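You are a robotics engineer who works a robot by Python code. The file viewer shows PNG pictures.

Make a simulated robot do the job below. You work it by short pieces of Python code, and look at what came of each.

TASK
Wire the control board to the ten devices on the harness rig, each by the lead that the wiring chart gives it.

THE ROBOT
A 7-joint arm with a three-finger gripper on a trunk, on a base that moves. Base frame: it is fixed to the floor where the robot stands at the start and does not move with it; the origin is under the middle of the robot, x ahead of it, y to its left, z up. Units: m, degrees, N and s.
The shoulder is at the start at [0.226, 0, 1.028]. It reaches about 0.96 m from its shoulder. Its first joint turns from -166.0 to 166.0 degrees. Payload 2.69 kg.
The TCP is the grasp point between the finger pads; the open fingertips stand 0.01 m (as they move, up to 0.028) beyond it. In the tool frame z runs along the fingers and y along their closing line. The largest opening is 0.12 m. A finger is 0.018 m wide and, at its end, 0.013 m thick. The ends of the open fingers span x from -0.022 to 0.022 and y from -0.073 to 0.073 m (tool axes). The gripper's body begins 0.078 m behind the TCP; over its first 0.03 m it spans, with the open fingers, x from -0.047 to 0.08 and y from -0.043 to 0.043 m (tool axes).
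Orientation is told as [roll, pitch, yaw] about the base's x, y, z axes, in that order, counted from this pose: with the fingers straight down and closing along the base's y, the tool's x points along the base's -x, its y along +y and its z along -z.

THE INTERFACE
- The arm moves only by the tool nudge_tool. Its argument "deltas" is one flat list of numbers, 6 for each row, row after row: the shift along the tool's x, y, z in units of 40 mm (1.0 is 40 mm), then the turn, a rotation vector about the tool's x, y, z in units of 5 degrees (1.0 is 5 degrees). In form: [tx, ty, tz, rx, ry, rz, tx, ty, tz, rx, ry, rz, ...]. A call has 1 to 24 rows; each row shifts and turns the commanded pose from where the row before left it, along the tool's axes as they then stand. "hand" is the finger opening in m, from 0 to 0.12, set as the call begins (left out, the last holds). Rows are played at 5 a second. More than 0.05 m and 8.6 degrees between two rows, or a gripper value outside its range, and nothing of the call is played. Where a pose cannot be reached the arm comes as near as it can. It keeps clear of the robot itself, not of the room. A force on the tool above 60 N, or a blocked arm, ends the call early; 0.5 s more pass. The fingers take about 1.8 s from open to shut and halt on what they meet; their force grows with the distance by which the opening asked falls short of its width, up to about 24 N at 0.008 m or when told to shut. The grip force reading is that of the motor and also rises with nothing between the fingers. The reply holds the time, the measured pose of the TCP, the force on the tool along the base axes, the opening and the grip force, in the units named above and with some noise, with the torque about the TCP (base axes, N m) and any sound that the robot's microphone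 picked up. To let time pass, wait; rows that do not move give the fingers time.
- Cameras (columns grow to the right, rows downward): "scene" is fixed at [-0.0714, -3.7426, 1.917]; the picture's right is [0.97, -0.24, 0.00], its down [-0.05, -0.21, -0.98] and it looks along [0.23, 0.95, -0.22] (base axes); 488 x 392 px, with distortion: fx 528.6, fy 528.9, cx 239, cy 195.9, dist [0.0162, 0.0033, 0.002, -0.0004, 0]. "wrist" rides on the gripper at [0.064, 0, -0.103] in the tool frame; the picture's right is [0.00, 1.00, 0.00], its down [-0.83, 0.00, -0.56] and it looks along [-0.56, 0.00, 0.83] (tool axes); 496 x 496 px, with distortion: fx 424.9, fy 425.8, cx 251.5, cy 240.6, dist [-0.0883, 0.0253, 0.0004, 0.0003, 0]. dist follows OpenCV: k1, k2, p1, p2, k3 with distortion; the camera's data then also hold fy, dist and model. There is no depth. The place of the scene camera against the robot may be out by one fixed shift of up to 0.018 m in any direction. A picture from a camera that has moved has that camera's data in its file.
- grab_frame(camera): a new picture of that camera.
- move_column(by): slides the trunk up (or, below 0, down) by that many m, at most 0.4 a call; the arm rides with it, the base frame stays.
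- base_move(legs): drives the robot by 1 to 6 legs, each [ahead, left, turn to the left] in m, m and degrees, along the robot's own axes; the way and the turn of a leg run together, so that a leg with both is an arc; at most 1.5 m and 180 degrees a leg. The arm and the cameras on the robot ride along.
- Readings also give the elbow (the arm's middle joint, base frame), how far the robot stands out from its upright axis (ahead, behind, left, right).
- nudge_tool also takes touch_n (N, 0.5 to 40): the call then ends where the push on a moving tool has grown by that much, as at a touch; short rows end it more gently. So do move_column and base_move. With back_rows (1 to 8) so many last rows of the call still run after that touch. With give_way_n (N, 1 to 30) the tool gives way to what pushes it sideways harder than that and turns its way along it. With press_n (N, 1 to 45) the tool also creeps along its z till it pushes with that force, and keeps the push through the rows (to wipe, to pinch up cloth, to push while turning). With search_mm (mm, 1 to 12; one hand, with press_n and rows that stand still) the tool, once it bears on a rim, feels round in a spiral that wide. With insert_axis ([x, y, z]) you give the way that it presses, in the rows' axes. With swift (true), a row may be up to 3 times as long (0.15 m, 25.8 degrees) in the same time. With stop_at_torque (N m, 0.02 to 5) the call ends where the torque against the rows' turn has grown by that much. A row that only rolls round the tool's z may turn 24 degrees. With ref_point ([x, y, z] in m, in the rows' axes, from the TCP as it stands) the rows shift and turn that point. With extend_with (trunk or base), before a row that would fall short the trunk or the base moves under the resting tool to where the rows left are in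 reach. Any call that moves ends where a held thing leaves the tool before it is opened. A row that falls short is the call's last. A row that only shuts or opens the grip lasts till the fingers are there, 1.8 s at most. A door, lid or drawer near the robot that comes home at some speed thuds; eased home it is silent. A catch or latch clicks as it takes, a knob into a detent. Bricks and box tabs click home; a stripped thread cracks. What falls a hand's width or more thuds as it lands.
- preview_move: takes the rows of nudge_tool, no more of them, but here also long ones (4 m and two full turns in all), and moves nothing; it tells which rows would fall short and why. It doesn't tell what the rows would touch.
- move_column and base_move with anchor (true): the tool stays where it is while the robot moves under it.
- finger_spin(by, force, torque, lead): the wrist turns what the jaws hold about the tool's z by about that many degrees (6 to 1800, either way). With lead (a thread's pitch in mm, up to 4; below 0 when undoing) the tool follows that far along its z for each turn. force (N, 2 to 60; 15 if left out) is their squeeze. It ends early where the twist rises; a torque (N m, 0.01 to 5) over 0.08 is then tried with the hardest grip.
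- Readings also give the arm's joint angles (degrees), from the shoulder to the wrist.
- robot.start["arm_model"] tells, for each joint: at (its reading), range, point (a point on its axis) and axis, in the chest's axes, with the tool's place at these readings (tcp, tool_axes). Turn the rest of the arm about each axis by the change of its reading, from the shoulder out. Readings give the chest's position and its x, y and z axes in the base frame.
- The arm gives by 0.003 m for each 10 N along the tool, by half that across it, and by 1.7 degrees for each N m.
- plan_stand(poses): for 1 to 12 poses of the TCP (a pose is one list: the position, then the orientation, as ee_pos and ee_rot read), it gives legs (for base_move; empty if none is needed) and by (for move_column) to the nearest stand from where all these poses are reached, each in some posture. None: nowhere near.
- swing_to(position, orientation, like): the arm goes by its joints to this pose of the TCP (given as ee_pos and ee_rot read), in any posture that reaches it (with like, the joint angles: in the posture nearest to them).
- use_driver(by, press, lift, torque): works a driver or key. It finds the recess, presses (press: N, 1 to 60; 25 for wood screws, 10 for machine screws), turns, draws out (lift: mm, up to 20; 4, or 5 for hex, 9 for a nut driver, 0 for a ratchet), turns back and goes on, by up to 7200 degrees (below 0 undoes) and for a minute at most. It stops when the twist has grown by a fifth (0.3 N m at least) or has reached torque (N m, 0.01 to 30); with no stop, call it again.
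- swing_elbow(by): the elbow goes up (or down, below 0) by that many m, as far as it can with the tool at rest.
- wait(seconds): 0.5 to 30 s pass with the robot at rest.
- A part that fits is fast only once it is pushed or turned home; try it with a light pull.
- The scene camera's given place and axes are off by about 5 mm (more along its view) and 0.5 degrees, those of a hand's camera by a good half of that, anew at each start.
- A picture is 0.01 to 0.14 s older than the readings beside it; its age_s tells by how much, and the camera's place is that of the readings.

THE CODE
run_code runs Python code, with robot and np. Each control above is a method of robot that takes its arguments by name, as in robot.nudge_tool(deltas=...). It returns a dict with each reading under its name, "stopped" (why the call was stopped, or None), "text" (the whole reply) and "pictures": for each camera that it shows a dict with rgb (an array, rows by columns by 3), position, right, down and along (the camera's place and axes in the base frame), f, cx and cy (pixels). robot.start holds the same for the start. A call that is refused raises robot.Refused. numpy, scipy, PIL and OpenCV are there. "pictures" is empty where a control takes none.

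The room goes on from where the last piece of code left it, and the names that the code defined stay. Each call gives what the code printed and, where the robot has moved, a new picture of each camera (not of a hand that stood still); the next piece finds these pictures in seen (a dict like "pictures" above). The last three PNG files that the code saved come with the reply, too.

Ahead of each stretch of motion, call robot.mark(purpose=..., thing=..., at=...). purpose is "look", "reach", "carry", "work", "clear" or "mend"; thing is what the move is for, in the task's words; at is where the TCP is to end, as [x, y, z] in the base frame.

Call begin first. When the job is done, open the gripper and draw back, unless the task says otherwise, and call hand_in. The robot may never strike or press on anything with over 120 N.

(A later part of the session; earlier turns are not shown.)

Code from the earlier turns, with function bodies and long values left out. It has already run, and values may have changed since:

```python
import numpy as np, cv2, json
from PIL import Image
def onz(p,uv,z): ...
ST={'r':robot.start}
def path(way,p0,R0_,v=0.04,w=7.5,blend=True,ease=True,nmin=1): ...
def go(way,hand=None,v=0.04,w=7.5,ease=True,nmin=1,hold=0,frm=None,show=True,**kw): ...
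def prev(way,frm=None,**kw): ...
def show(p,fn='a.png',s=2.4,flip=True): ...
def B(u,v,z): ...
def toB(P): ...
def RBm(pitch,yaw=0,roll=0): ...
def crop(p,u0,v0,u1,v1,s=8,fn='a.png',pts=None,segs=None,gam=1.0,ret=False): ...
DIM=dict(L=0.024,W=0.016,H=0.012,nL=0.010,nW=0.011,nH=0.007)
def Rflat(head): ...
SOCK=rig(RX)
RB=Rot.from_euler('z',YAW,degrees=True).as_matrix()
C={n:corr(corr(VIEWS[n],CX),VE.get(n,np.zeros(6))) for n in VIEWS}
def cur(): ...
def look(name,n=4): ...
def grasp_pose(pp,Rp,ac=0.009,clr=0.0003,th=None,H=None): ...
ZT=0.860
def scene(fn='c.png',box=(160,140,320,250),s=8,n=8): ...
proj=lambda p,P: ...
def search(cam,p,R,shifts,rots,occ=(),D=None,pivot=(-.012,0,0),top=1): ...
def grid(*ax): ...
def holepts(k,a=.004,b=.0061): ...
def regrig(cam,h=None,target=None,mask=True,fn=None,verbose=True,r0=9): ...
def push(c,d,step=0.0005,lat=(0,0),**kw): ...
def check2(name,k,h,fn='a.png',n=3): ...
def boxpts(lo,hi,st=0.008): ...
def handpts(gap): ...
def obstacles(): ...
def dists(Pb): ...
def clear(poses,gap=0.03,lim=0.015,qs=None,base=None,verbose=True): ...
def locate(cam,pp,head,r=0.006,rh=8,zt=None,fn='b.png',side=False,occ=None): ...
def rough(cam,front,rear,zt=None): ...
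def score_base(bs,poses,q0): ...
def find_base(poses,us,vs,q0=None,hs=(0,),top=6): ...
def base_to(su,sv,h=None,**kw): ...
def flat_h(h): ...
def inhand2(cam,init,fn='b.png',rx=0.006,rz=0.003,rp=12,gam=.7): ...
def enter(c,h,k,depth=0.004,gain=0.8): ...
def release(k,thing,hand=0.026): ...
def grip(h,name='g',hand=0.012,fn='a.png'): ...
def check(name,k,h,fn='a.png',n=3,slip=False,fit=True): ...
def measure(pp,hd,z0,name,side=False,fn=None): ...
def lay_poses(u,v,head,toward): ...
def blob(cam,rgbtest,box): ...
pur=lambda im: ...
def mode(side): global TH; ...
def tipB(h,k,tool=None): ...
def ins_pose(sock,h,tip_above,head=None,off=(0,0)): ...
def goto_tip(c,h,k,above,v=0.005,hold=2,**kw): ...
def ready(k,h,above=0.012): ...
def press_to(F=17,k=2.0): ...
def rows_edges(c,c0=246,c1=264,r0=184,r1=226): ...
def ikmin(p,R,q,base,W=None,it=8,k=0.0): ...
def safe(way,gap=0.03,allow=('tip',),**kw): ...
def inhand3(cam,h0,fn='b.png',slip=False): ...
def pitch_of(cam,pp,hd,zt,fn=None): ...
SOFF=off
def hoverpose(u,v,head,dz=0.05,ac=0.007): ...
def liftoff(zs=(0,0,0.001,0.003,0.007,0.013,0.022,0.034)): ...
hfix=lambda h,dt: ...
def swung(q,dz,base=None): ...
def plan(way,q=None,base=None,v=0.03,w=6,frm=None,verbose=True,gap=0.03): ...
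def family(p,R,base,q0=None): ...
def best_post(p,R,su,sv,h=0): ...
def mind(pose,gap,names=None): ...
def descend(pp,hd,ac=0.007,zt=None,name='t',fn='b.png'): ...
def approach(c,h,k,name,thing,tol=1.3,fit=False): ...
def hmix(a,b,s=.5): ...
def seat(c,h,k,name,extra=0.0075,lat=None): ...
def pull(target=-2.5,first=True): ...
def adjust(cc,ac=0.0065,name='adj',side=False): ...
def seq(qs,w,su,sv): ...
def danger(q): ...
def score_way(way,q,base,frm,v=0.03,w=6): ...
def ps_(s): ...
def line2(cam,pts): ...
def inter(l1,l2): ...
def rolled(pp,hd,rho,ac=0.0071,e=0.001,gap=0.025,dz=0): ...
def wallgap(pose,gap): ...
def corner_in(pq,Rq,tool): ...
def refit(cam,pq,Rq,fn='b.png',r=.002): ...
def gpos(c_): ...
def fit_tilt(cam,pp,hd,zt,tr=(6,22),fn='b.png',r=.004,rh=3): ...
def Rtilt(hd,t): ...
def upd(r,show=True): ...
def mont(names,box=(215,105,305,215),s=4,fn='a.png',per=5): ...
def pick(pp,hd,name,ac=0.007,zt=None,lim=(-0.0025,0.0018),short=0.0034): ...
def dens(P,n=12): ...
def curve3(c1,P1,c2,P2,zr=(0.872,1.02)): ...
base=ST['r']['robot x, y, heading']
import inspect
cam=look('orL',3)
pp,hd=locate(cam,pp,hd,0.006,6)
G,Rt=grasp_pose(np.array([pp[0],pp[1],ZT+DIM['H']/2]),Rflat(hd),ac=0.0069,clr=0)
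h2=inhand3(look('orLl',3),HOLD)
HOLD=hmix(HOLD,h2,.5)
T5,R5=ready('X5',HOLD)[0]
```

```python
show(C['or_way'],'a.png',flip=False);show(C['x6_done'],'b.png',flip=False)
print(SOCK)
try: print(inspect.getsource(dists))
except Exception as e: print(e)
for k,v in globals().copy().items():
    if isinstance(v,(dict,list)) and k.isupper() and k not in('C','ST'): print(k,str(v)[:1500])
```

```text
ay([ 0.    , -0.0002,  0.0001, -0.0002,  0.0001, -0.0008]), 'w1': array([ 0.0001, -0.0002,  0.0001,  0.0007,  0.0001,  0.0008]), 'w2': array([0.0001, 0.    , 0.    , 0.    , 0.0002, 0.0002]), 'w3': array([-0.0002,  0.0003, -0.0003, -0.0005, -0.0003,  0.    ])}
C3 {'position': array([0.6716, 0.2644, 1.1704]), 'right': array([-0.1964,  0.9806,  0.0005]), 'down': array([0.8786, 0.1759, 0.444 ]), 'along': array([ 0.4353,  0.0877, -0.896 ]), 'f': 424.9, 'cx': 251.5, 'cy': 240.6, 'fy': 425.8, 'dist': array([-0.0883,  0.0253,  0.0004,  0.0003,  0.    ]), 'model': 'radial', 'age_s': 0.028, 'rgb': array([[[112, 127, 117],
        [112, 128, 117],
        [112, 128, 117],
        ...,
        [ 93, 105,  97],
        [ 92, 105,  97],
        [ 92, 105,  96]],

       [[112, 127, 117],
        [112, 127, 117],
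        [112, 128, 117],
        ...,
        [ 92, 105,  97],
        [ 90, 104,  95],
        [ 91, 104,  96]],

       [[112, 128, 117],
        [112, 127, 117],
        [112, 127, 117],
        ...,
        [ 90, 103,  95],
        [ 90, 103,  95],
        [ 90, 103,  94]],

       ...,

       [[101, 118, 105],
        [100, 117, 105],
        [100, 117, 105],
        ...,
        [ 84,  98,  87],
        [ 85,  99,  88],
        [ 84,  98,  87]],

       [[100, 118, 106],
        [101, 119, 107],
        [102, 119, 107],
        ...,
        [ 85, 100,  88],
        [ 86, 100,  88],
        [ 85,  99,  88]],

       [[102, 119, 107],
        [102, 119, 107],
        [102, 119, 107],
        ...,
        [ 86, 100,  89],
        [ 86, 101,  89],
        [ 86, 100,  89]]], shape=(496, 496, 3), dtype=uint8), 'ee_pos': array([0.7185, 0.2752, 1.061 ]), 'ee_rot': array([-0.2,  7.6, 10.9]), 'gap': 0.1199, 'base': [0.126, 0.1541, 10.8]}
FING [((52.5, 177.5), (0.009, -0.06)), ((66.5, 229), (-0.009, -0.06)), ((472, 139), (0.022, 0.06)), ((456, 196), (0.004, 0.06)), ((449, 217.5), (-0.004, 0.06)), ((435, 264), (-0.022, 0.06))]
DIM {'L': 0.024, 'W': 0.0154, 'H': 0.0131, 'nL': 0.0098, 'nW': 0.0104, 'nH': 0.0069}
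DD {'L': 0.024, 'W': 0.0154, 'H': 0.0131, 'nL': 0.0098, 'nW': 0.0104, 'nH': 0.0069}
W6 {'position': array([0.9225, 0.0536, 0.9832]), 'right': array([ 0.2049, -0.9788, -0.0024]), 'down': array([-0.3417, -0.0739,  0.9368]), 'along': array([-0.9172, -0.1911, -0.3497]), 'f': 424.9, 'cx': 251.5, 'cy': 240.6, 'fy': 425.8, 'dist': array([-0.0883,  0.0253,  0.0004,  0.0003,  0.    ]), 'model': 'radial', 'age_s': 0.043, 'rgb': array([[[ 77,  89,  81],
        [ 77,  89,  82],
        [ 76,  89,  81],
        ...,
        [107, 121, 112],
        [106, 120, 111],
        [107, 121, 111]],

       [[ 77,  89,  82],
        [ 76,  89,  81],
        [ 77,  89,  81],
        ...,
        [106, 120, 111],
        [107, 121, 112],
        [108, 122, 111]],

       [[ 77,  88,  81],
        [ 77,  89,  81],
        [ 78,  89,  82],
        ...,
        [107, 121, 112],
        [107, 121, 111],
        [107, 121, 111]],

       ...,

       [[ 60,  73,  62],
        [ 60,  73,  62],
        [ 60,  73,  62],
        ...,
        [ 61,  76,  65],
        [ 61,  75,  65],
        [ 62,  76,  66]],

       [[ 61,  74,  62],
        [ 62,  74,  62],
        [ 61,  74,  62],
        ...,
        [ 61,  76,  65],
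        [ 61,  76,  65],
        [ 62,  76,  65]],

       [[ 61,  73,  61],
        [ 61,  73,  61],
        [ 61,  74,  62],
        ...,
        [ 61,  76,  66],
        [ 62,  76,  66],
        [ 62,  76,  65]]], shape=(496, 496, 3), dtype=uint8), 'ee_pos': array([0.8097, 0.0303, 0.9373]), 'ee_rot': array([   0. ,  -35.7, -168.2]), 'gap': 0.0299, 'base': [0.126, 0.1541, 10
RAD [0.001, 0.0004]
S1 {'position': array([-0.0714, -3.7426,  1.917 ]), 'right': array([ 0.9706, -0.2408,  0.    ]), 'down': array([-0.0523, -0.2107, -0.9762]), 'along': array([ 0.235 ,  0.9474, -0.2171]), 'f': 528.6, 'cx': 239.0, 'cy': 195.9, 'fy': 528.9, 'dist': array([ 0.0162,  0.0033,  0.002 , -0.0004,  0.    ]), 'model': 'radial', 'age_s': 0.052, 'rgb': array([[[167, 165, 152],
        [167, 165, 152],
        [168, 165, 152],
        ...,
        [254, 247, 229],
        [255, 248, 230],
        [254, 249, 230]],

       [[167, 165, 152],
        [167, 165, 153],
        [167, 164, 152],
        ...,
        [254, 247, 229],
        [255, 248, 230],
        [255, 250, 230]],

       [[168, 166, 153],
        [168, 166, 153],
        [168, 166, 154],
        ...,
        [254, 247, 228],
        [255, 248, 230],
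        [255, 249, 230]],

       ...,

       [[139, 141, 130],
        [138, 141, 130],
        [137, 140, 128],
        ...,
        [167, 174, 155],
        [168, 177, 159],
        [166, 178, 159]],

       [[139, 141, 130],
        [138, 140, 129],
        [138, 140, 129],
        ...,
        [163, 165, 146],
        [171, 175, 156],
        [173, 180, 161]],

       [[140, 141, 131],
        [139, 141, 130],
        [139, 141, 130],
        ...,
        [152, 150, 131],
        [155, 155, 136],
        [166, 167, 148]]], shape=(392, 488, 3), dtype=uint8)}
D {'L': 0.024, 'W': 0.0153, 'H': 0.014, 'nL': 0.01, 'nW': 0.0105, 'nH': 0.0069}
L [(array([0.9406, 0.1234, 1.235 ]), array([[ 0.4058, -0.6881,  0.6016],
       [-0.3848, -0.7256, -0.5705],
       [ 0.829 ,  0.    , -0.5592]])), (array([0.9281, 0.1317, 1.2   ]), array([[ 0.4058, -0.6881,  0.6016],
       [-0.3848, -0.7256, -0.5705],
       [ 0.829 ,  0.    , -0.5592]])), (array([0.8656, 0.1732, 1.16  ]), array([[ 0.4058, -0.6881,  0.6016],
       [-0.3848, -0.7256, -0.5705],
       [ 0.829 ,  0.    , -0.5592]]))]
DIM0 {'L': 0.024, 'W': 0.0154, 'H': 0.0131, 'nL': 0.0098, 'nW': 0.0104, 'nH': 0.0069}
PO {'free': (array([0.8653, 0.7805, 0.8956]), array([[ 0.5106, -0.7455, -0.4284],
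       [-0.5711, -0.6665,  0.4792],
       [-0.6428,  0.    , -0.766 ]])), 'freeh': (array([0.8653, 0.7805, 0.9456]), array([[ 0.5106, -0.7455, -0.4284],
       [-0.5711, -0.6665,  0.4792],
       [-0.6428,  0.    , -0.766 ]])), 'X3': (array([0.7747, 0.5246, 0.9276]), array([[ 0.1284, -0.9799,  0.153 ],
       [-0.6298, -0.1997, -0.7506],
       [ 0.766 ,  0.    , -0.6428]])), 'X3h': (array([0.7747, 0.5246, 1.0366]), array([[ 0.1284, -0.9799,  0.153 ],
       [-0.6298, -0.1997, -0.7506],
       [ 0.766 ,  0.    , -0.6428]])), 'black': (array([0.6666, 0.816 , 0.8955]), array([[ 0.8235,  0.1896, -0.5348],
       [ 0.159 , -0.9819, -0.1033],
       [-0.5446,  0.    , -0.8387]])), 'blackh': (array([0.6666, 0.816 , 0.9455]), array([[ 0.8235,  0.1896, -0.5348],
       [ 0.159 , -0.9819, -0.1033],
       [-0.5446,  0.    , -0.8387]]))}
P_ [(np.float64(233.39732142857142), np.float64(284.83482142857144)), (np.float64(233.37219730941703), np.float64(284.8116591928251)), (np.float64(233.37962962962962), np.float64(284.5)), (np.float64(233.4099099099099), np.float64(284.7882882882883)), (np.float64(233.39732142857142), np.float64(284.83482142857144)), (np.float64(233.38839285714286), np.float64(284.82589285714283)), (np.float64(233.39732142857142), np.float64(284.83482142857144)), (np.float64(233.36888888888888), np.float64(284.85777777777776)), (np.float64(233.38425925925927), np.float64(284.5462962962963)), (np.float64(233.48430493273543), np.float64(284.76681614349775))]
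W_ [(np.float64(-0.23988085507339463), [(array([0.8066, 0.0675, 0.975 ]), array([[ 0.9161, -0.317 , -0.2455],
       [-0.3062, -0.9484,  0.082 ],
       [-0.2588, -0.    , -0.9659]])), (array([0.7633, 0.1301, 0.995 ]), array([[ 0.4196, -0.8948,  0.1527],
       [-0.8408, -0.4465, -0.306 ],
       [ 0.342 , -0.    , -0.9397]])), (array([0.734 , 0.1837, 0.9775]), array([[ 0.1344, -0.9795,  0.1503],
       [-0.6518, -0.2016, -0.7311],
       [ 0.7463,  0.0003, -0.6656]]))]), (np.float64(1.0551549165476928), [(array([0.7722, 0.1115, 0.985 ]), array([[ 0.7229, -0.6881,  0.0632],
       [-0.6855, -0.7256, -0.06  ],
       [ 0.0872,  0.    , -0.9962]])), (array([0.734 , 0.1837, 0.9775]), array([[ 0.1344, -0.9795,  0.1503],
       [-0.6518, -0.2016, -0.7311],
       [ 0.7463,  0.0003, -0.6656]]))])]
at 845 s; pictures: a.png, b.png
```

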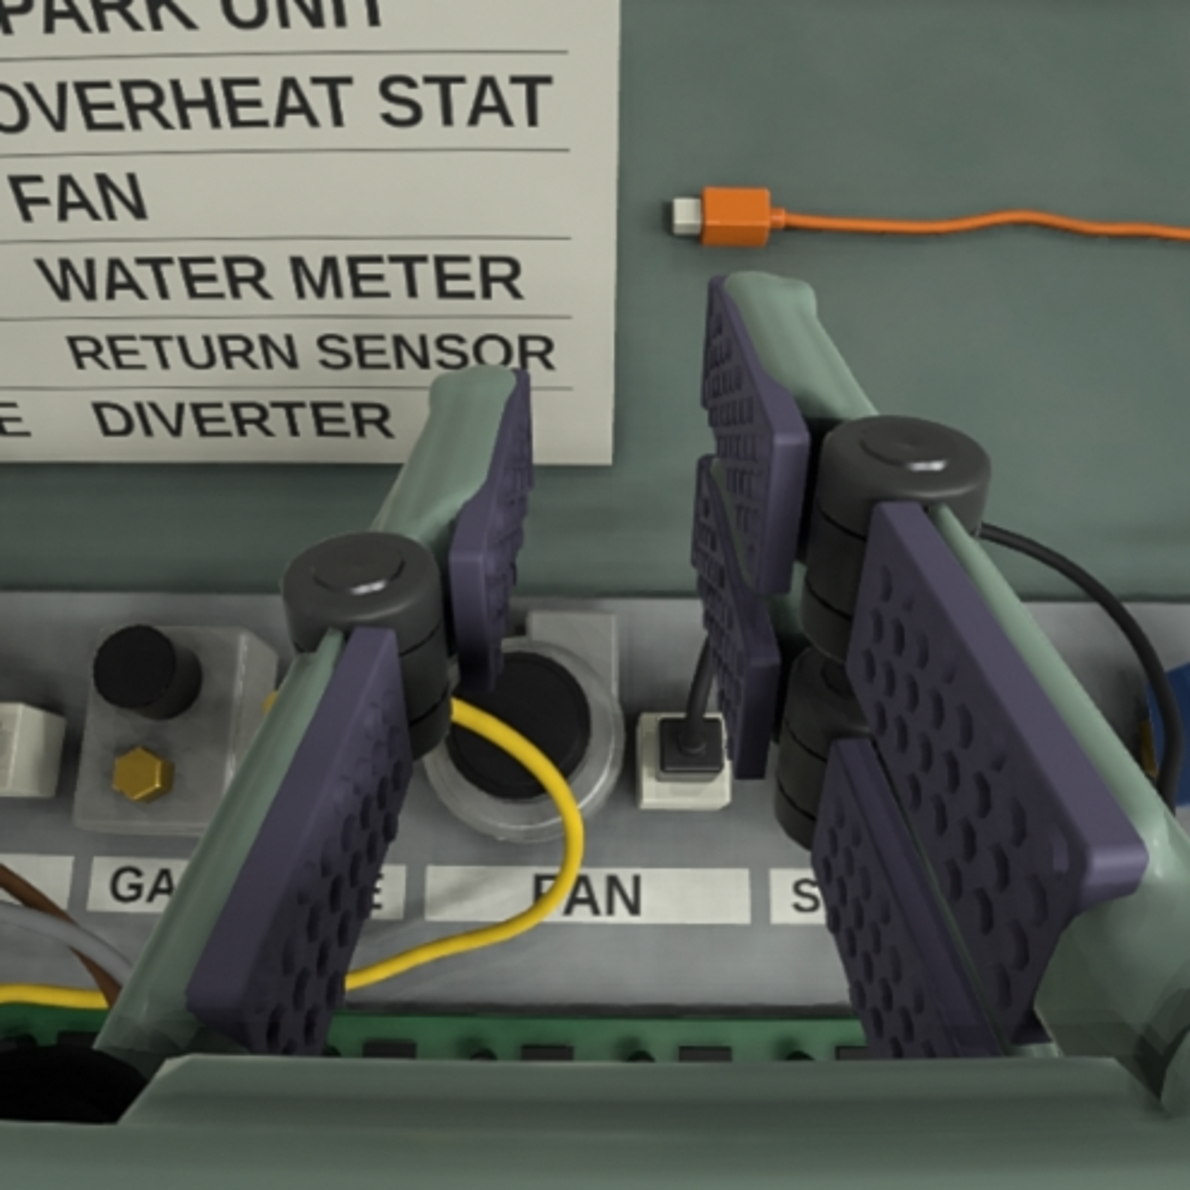

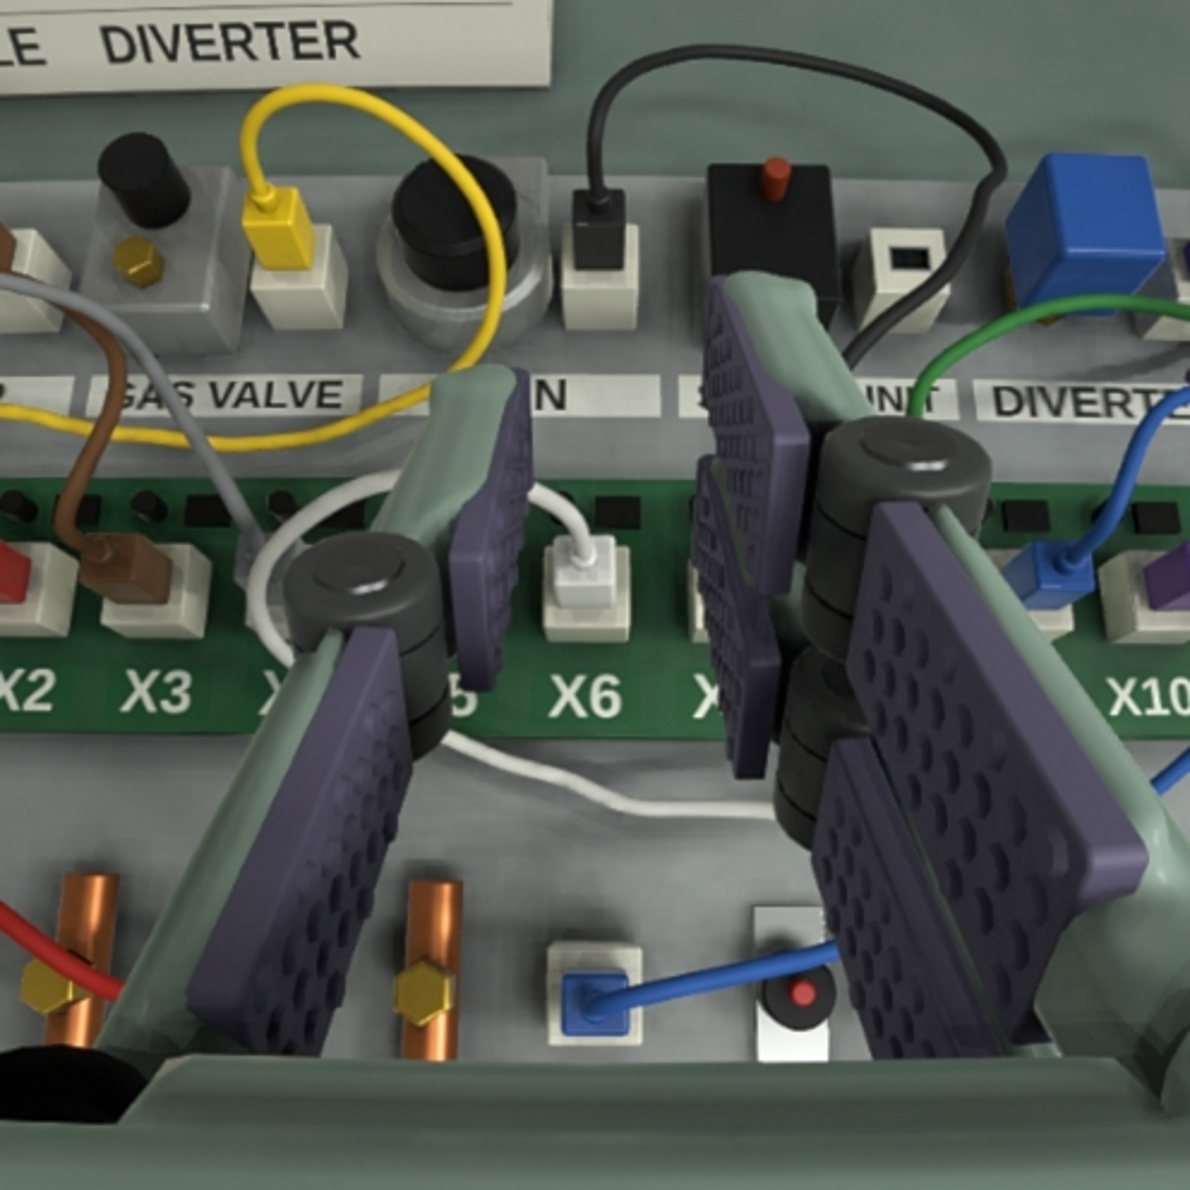

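```python
TH=33
q0=np.array([-126,68,63,124,88,67,8.])
for (u,v,h_) in [(0.25,-0.41,-50),(0.243,-0.386,-42),(0.23,-0.40,-50),(0.22,-0.42,-55),(0.21,-0.43,-60),(0.20,-0.44,-65),(0.26,-0.39,-38),(0.27,-0.37,-30)]:
    G,Rt=hoverpose(u,v,h_,0)
    w=[(B(0.06,-0.22,1.06),RBm(45,195)),(B(0.16,-0.31,1.05),RBm(5,250)),(G+[0,0,0.05],Rt),(G,Rt)]
    s=score_way(w,q0,base,(T5,R5))
    print(u,v,h_,mind((G,Rt),0.026),'danger %.1f margin %.1f err %.3f'%s[:3],s[4].round(0), 'cam',toB(G+Rt@[0.064,0,-0.103]).round(3))
TH=34
```

```text
0.25 -0.41 -50 {} danger -1.6 margin 10.1 err 0.000 [ -70.   91.   82.   88.   71.   70. -146.] cam [ 0.164 -0.307  0.947]
0.243 -0.386 -42 {'dev SPARK': ('camera', 16.3), 'dev DIV': ('palm', 19.2)} danger -1.6 margin 10.1 err 0.000 [ -74.   92.   83.   92.   73.   67. -154.] cam [ 0.143 -0.296  0.947]
0.23 -0.4 -50 {'dev SPARK': ('camera', 16.3), 'dev DIV': ('palm', 18.5)} danger -1.6 margin 10.1 err 0.000 [ -74.   91.   82.   91.   71.   70. -146.] cam [ 0.144 -0.297  0.947]
0.22 -0.42 -55 {'dev SPARK': ('camera', 19.3), 'dev DIV': ('palm', 18.5)} danger -1.6 margin 10.1 err 0.000 [ -73.   91.   81.   92.   69.   72. -143.] cam [ 0.143 -0.31   0.947]
0.21 -0.43 -60 {'dev SPARK': ('camera', 21.8), 'dev DIV': ('palm', 18.5)} danger -1.6 margin 10.2 err 0.000 [ -73.   90.   81.   93.   68.   74. -138.] cam [ 0.143 -0.314  0.947]
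0.2 -0.44 -65 {'socket DIV': ('finger', 24.3), 'plug DIV': ('finger', 21.2), 'dev DIV': ('camera', 17.1)} danger -1.6 margin 10.0 err 0.000 [ -72.   90.   81.   93.   66.   76. -134.] cam [ 0.143 -0.318  0.947]
0.26 -0.39 -38 {'dev SPARK': ('camera', 21.3), 'dev DIV': ('camera', 23.3)} danger -1.5 margin 10.4 err 0.000 [ -72.   93.   84.   91.   75.   65. -159.] cam [ 0.154 -0.307  0.947]
0.27 -0.37 -30 {'dev SPARK': ('camera', 19.0)} danger -1.5 margin 4.6 err 0.000 [ -73.   94.   85.   91.   79.   63. -167.] cam [ 0.154 -0.303  0.947]
at 845 s; pictures: none, as the robot has not moved
```

```python
w1=[(B(0.285,-0.285,1.0),RBm(-20,100)),(B(0.25,-0.295,1.075),RBm(10,122)),(B(0.205,-0.255,1.135),RBm(45,155))]
w2=[(B(0.09,-0.21,1.075),RBm(54,174)),(T5+[0,0,0.04]-RB@[0.008,0,0],R5),(T5-RB@[0.008,0,0],R5)]
s=score_way(w1+w2,ST['r']['joint angles'],base,cur());ps_(s);res=plan(w1+w2,gap=0.016);print(prev(w1+w2))
for p_,R_ in path(w1,*cur(),0.03,6)[::2]: print(toB(p_).round(3),mind((p_,R_),0.016))
```

```text
danger -10.7 margin 6.0 err 0.000 rows 29 [-128.   71.   66.  124.   85.   63.    9.] worst [-70. 104.]
plan: err 0.000 margin 6 elbow z 0.93 elbow by body z 1.14 [-128.   71.   66.  124.   85.   63.    9.] rows 29 near {}
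every row is in reach
[ 0.3   -0.257  0.941] {}
[ 0.287 -0.281  0.992] {}
[ 0.275 -0.288  1.021] {'sign': ('wrist', 24.7)}
[ 0.264 -0.291  1.045] {}
[ 0.253 -0.294  1.069] {}
[ 0.241 -0.287  1.087] {}
[ 0.23  -0.277  1.102] {}
[ 0.219 -0.267  1.117] {}
[ 0.207 -0.257  1.132] {}
at 845 s; pictures: scene, wrist
```

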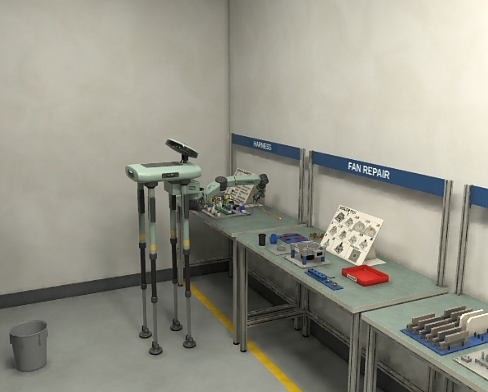

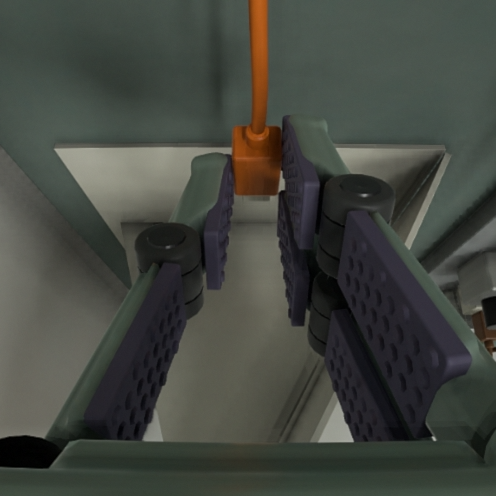

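```python
w1=[(B(0.272,-0.285,0.995),RBm(-20,100)),(B(0.235,-0.295,1.07),RBm(10,122)),(B(0.2,-0.255,1.135),RBm(45,155))]
ps_(score_way(w1+w2,ST['r']['joint angles'],base,cur()));res=plan(w1+w2,gap=0.016)
print([mind(x,0.016) for x in path(w1,*cur(),0.03,6)])
assert not res
r=go(w1,v=0.025,w=6,hold=1)
cam=look('or_mid',3);show(cam,flip=False);sc=scene(box=(200,160,320,240),s=10,n=4)
```

```text
danger -10.6 margin 6.7 err 0.000 rows 29 [-128.   71.   66.  124.   85.   63.    9.] worst [-71. 104.]
plan: err 0.000 margin 7 elbow z 0.93 elbow by body z 1.14 [-128.   71.   66.  124.   85.   63.    9.] rows 29 near {}
[{}, {}, {}, {}, {}, {}, {}, {}, {}, {}, {}, {}, {}, {}, {}, {}, {}, {}]
t 848.8 p [1.0064, 0.3708, 1.1345] r [0.1, 44.9, 166.5] F [0.1, -0.1, -1.1] gap 0.0162 gf 14.5 q [-80.2, 100.2, 59.6, 79.1, 69.1, 79.1, 18.8] stop None ["joints allow a turn about the tool's z of: [150.0, -150.0]", 'stops so far: 1']
at 849 s; pictures: scene, wrist, a.png, c.png
```

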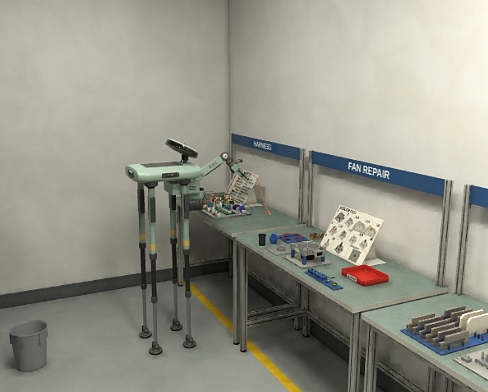

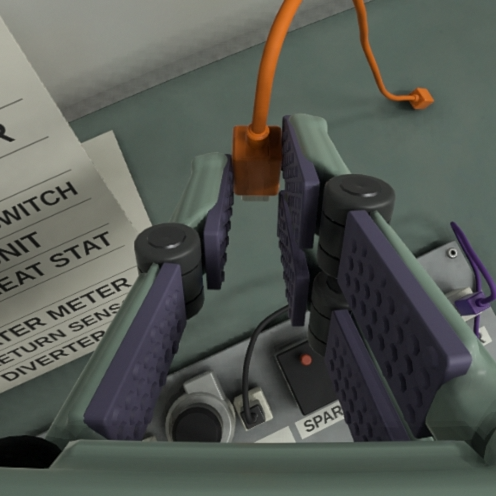

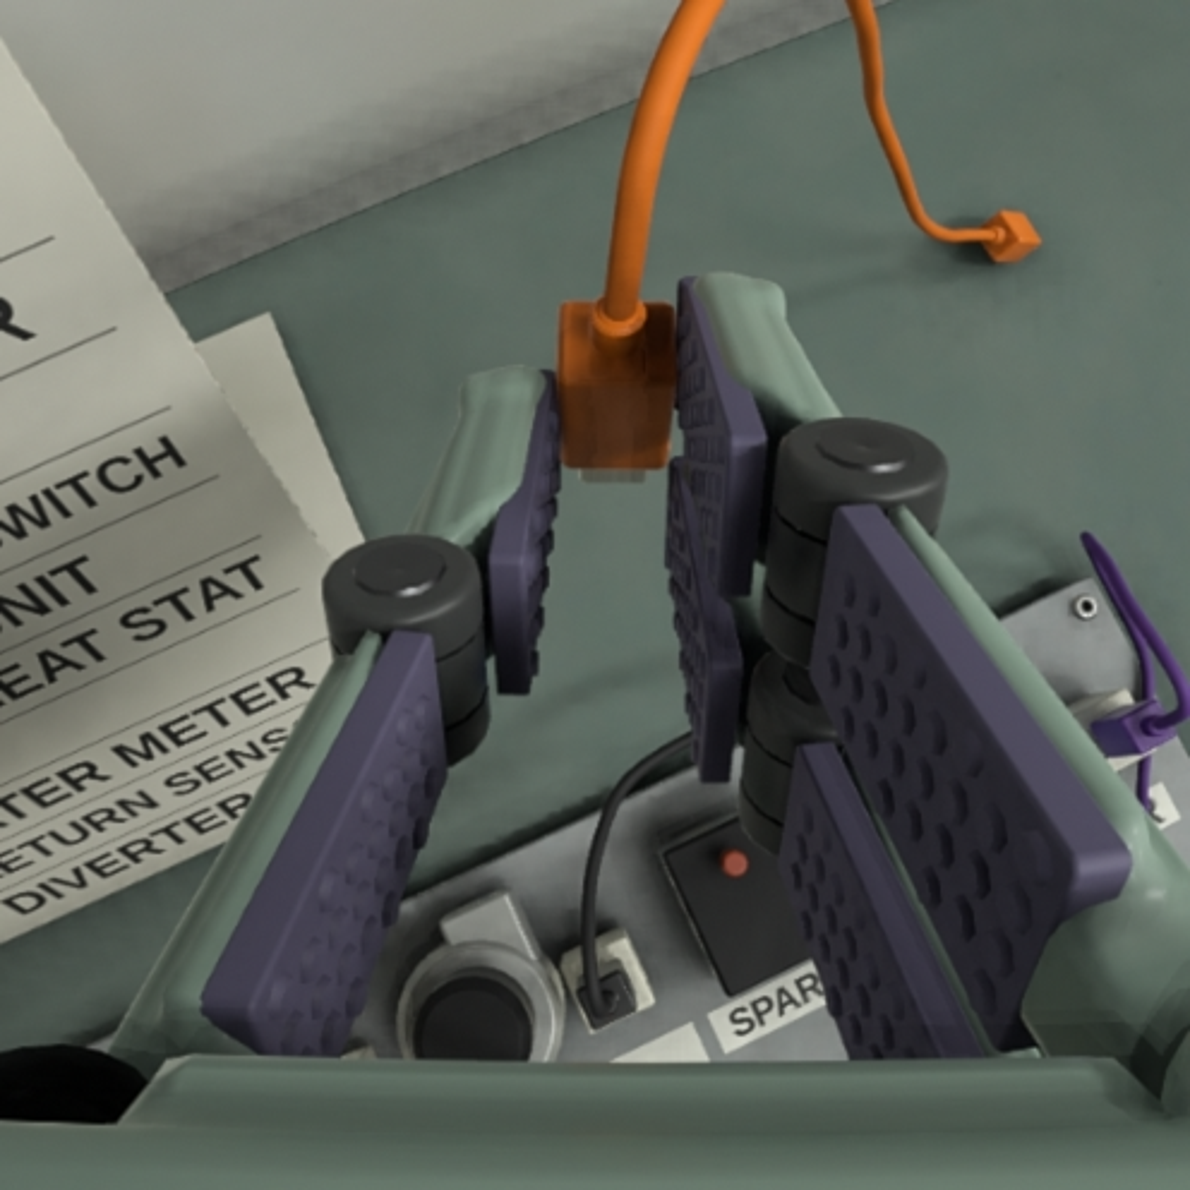

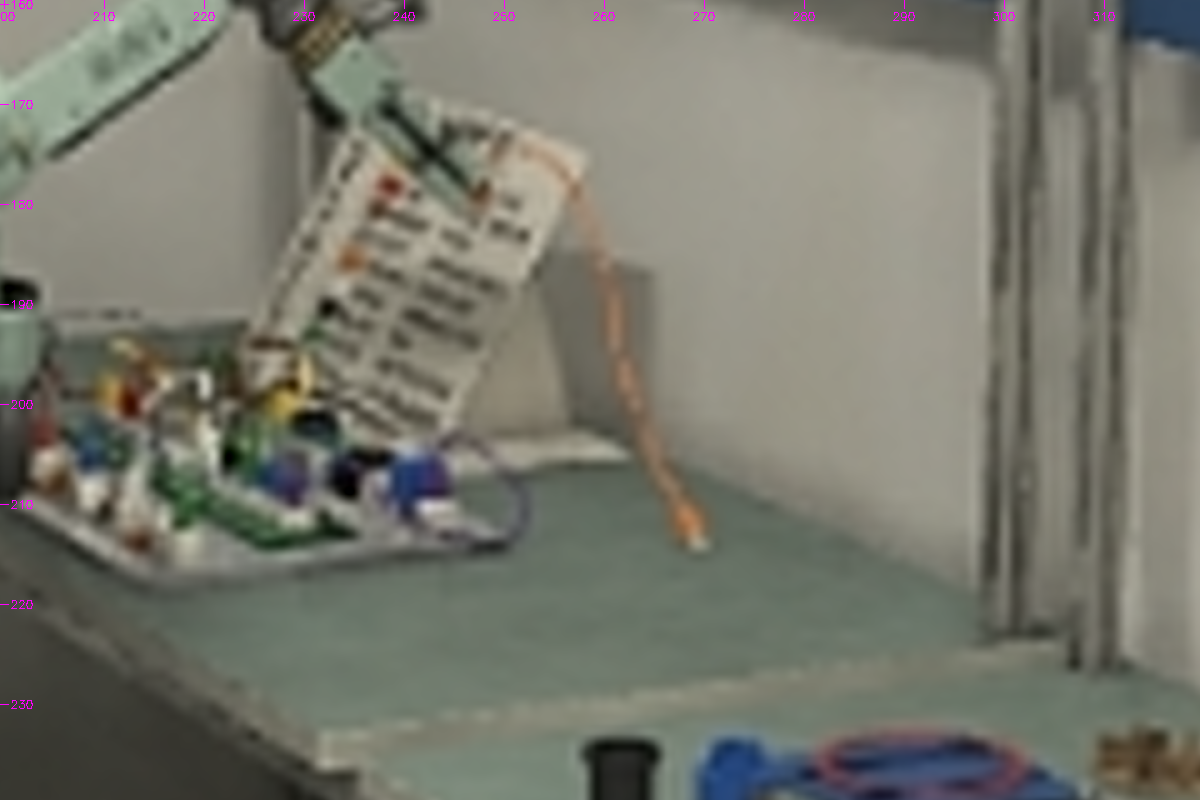

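```python
pf=onz(cam,[(424,99)],ZT+0.012)[0];print(toB(pf),toB(cam['position']))
# show the cam crop with bench axes at the plug
segs=[(proj(cam,np.array([pf]))[0],proj(cam,np.array([pf+RB@d]))[0]) for d in (np.array([0.02,0,0]),np.array([0,-0.02,0]),np.array([0,0,0.02]))]
print(segs)
a=crop(cam,380,70,450,130,10,None,ret=True,gam=.8);b=crop(cam,380,70,450,130,10,None,ret=True,gam=.8,segs=segs)
Image.fromarray(np.hstack([a,b])).save('a.png')
print(toB(onz(sc,[(269.5,213.8)],0.863))[0][:2]+SOFF)
```

```text
[ 0.2995 -0.488   0.872 ] [ 0.1742 -0.2385  1.2516]
[(array([423.9943,  98.9837]), array([414.1495,  82.5564])), (array([423.9943,  98.9837]), array([440.6949,  91.925 ])), (array([423.9943,  98.9837]), array([432.1545,  88.3516]))]
[ 0.2998 -0.5005]
at 849 s; pictures: a.png
```

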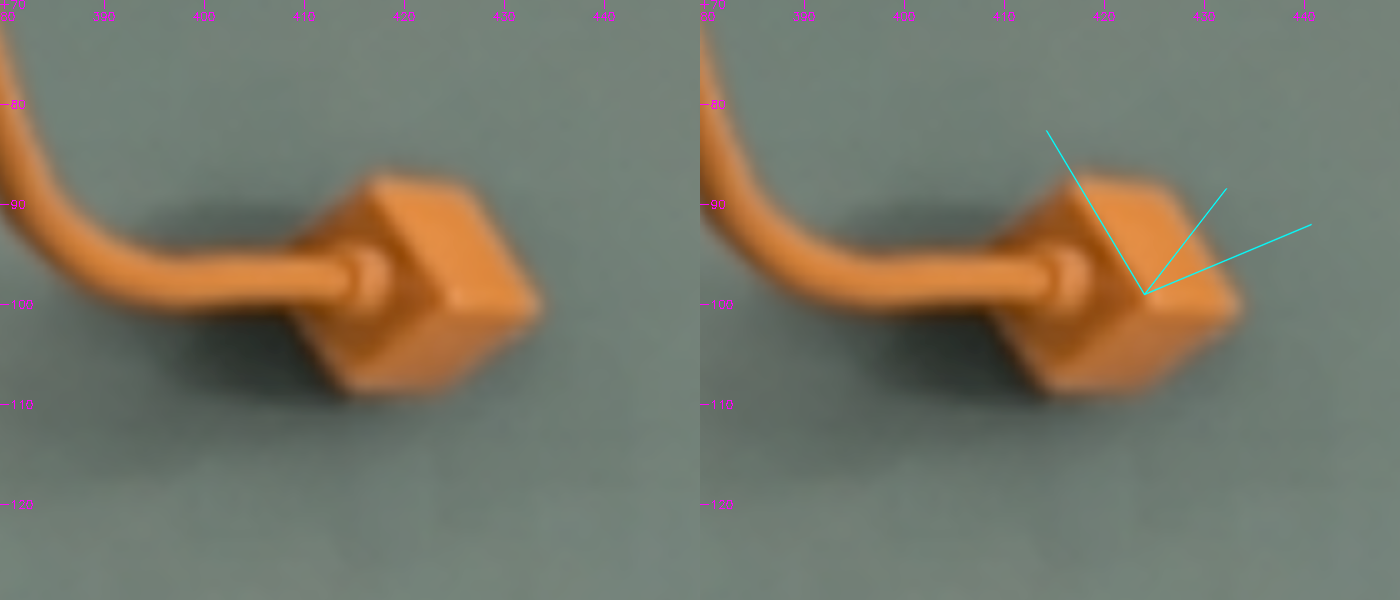

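```python
w2=[(B(0.145,-0.195,1.125),RBm(52,168)),(B(0.04,-0.172,1.07),RBm(55,177)),(T5+[0,0,0.035]-RB@[0.008,0,0],R5)]
w3=[(T5-RB@[0.008,0,0],R5),(ins_pose('X5',HOLD,0.003)[0],R5)]
s=score_way(w2+w3,ST['r']['joint angles'],base,cur());ps_(s);res=plan(w2+w3[:1],gap=0.016);t=prev(w2+w3);print(t)
assert not res and s[0]<0 and 'every row' in t
r=go(w2,v=0.025,w=6,hold=2)
cam=look('x5a',3);show(cam,flip=False);sc=scene(box=(200,160,320,240),s=10,n=4)
```

```text
danger -13.2 margin 22.6 err 0.000 rows 14 [-129.   68.   71.  124.   89.   61.   10.] worst [-82. 100.]
plan: err 0.000 margin 23 elbow z 0.93 elbow by body z 1.11 [-128.   71.   66.  124.   85.   63.    9.] rows 13 near {}
every row is in reach
t 852.6 p [0.7631, 0.4063, 1.009] r [0.2, 57.1, -168.6] F [-0.2, 0.7, -1.3] gap 0.0162 gf 15.2 q [-115.9, 60.1, 49.0, 123.0, 91.8, 81.8, 5.9] stop None ['mean force: [-0.27, -0.51, -0.43]', "joints allow a turn about the tool's z of: [160.0, -180.0]", 'stops so far: 1']
at 853 s; pictures: scene, wrist, a.png, c.png
```

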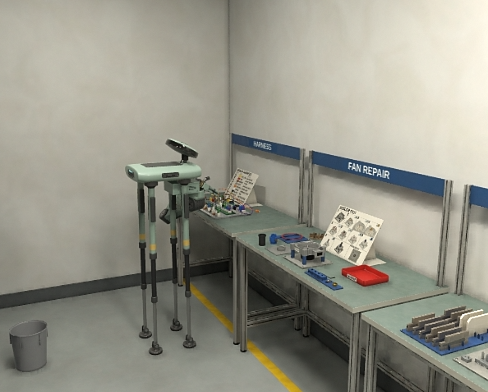

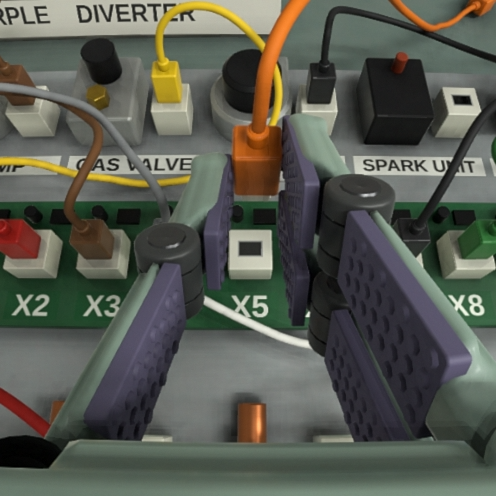

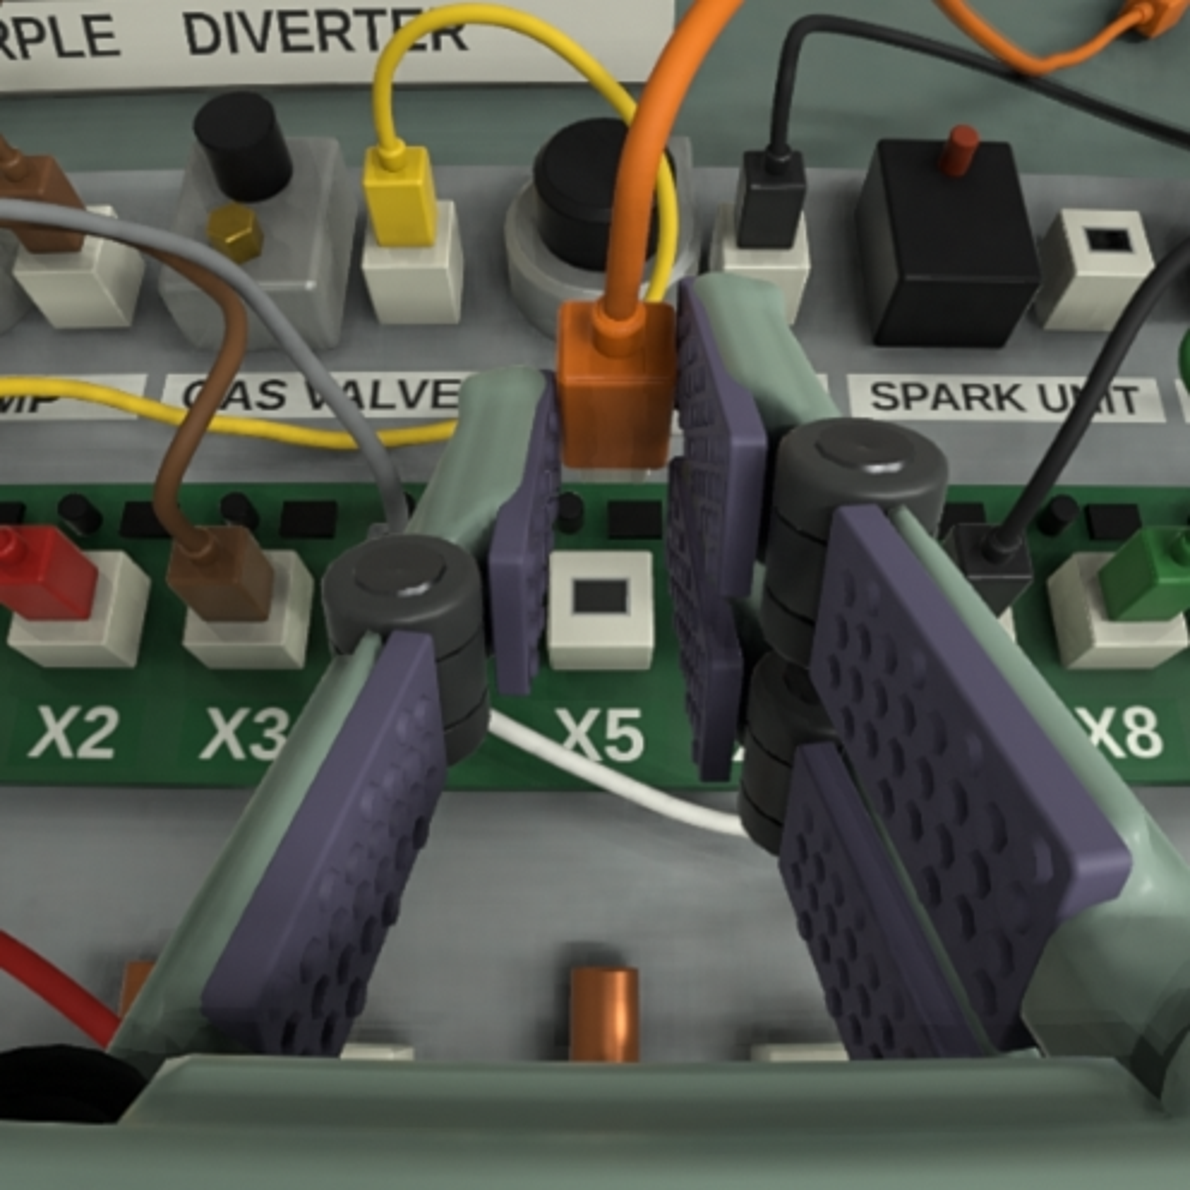

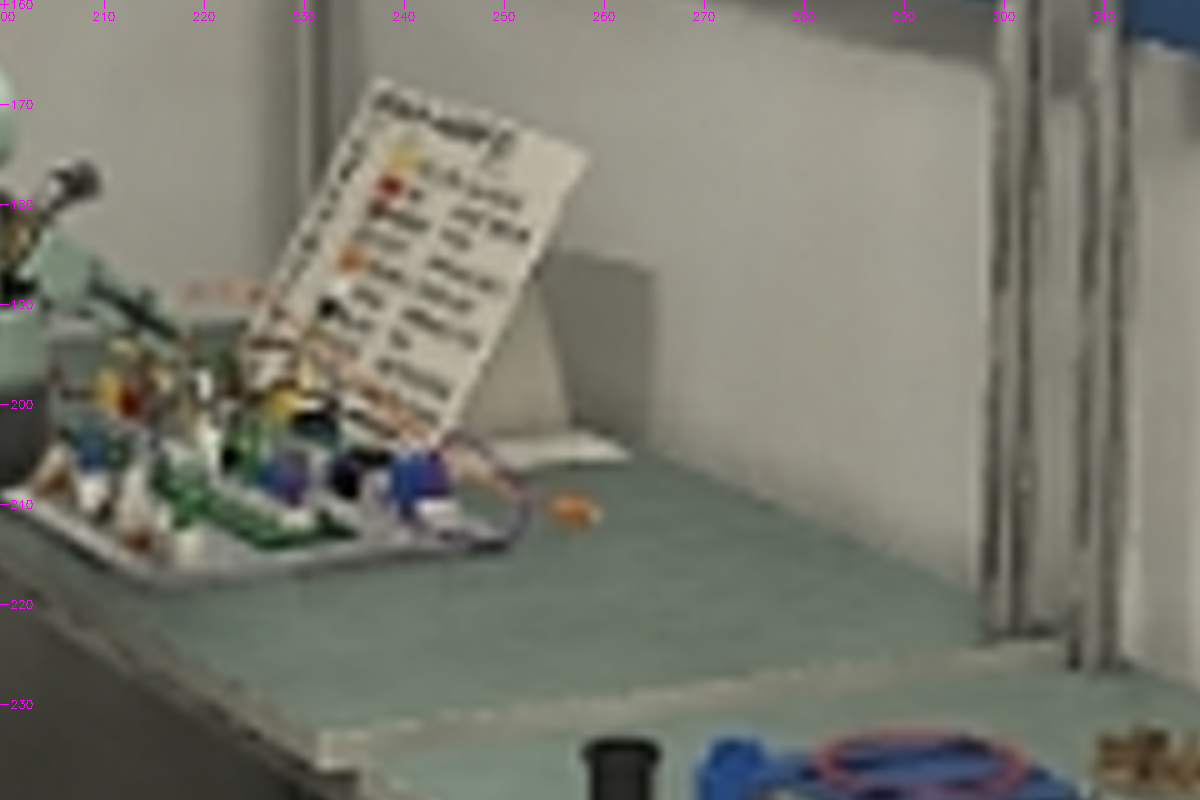

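```python
c,h=check('x5a2','X5',HOLD);h=hmix(HOLD,h,.5)
T,Rt=ins_pose('X5',h,0.012)
w=[(T+[0,0,0.025]-RB@[0.008,0,0],Rt),(T+[0,0,0.008]-RB@[0.004,0,0],Rt),(T,Rt)]
r=go(w,frm=c['tool'],v=0.012,w=3,hold=2)
c,h_=check('x5b','X5',h);show(c,'b.png',flip=False)
```

```text
search score 0.569 [0.   0.   0.45] (0, np.float64(2.5), 0)
in hand [-5.44  0.01 38.28] tip [-13.54   0.01  43.8 ] turn [-0.   0.3  0.1] finger corner a,h [6.3 6.9] W 15.33
reg {'X5': 40, 'SPARK': 40} rms 0.14 shift [-1.32 -1.35 -2.4 ] [-0.13  0.2  -0.04]
tip rel socket mm [-6.9  -1.51 73.86] tilt [-0.4 -1.3 -0.4]
t 854.9 p [0.7676, 0.4095, 0.9486] r [-1.1, 56.8, -169.2] F [0.7, -0.3, -0.1] gap 0.0162 gf 14.3 q [-119.0, 52.2, 55.3, 125.2, 98.4, 80.3, 10.6] stop None ['mean force: [-0.03, -0.09, -0.25]', "joints allow a turn about the tool's z of: [20.0, -180.0]", 'stops so far: 1']
search score 0.585 [0.  0.  0.3] (0, np.float64(1.5), 0)
in hand [-5.44  0.03 38.26] tip [-13.53   0.04  43.8 ] turn [-0.   0.4 -0. ] finger corner a,h [6.3 6.9] W 15.37
reg {'X5': 26} rms 0.33 shift [-1.64 -0.57 -1.03] [-0.08 -0.01 -0.15]
tip rel socket mm [-1.53  0.41 12.19] tilt [ 0.4 -1.2  0.3]
at 855 s; pictures: scene, wrist, a.png, b.png
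```

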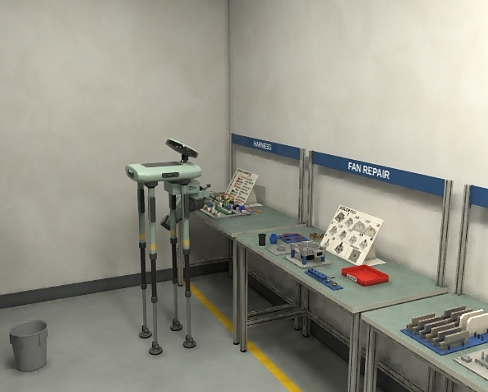

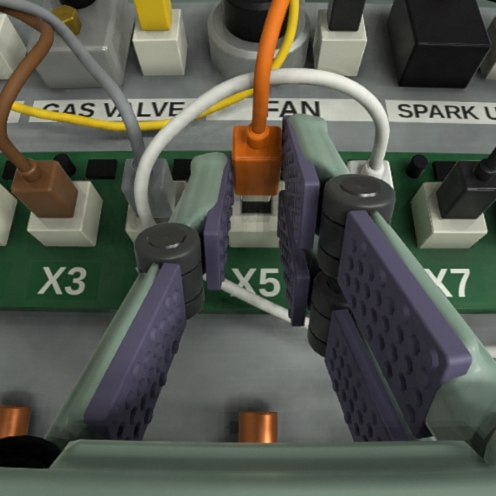

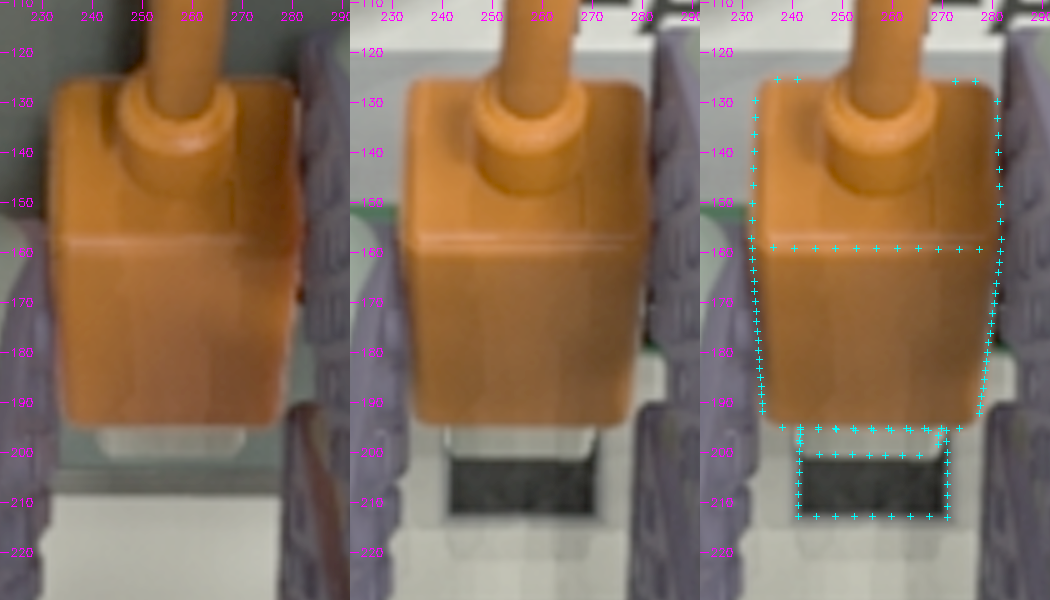

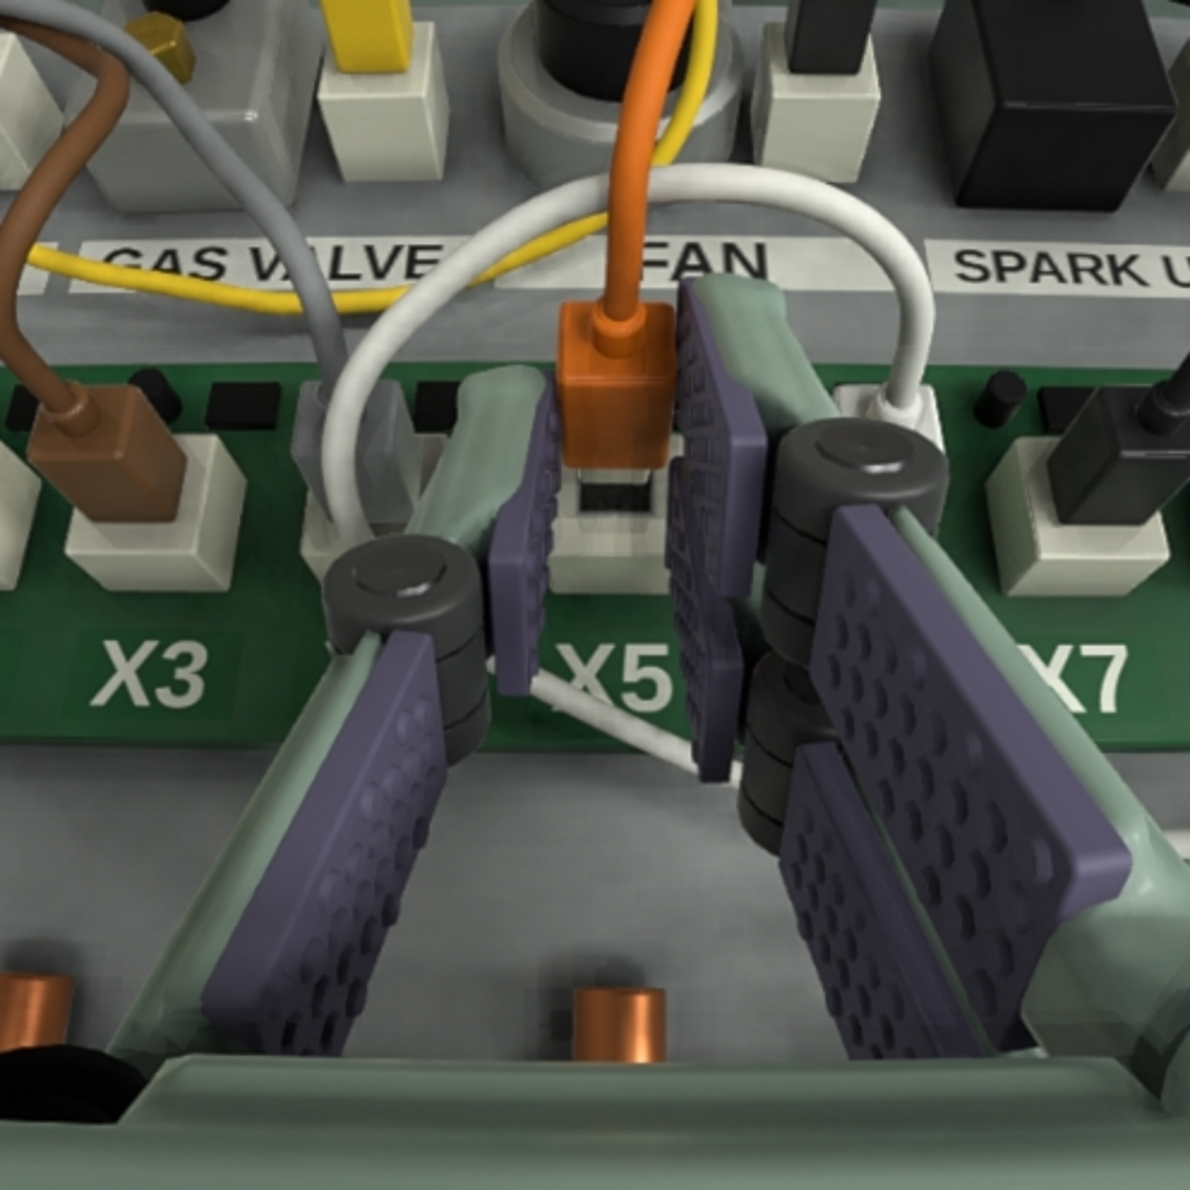

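```python
h=hmix(h,h_,.3)
c,h=approach(c,h,'X5','x5c','orange plug into X5')
```

```text
t 856.0 p [0.7684, 0.4101, 0.9387] r [-0.2, 56.1, -168.4] F [0.7, -0.6, -0.1] gap 0.0162 gf 15.1 q [-118.9, 51.8, 56.2, 124.7, 99.0, 80.5, 10.8] stop None ['mean force: [-0.01, 0.22, -0.08]', "joints allow a turn about the tool's z of: [20.0, -180.0]", 'stops so far: 1']
reg {'X5': 17} rms 0.07 shift [-2.49 -1.02 -2.01] [-0.12  0.04 -0.01]
tip rel socket mm [-0.52  1.05  3.77] tilt [-0.   0.2  0.1]
t 858.2 p [0.7693, 0.4086, 0.9349] r [-0.2, 56.1, -168.5] F [0.5, 0.8, 0.0] gap 0.0162 gf 15.0 q [-119.2, 51.2, 56.7, 125.1, 99.5, 80.4, 10.9] stop stopped in row 9: the force on the tool changed by as much as was asked; the commanded pose now lies on the row's line, as far along as the tool got ["joints allow a turn about the tool's z of: [10.0, -190.0]", 'stops so far: 1', "stopped in row 9: the force on the tool changed by as much as was asked; the commanded pose now lies on the row's line, as far along as the tool got"]
reg {'X5': 3} rms 0.01 shift [-1.77 -1.51 -0.96] [-0.08  0.06  0.  ]
tip rel socket mm [ 0.45 -0.63 -0.6 ] tilt [0.1 0.1 0.2]
at 858 s; pictures: scene, wrist, b.png, a.png
```

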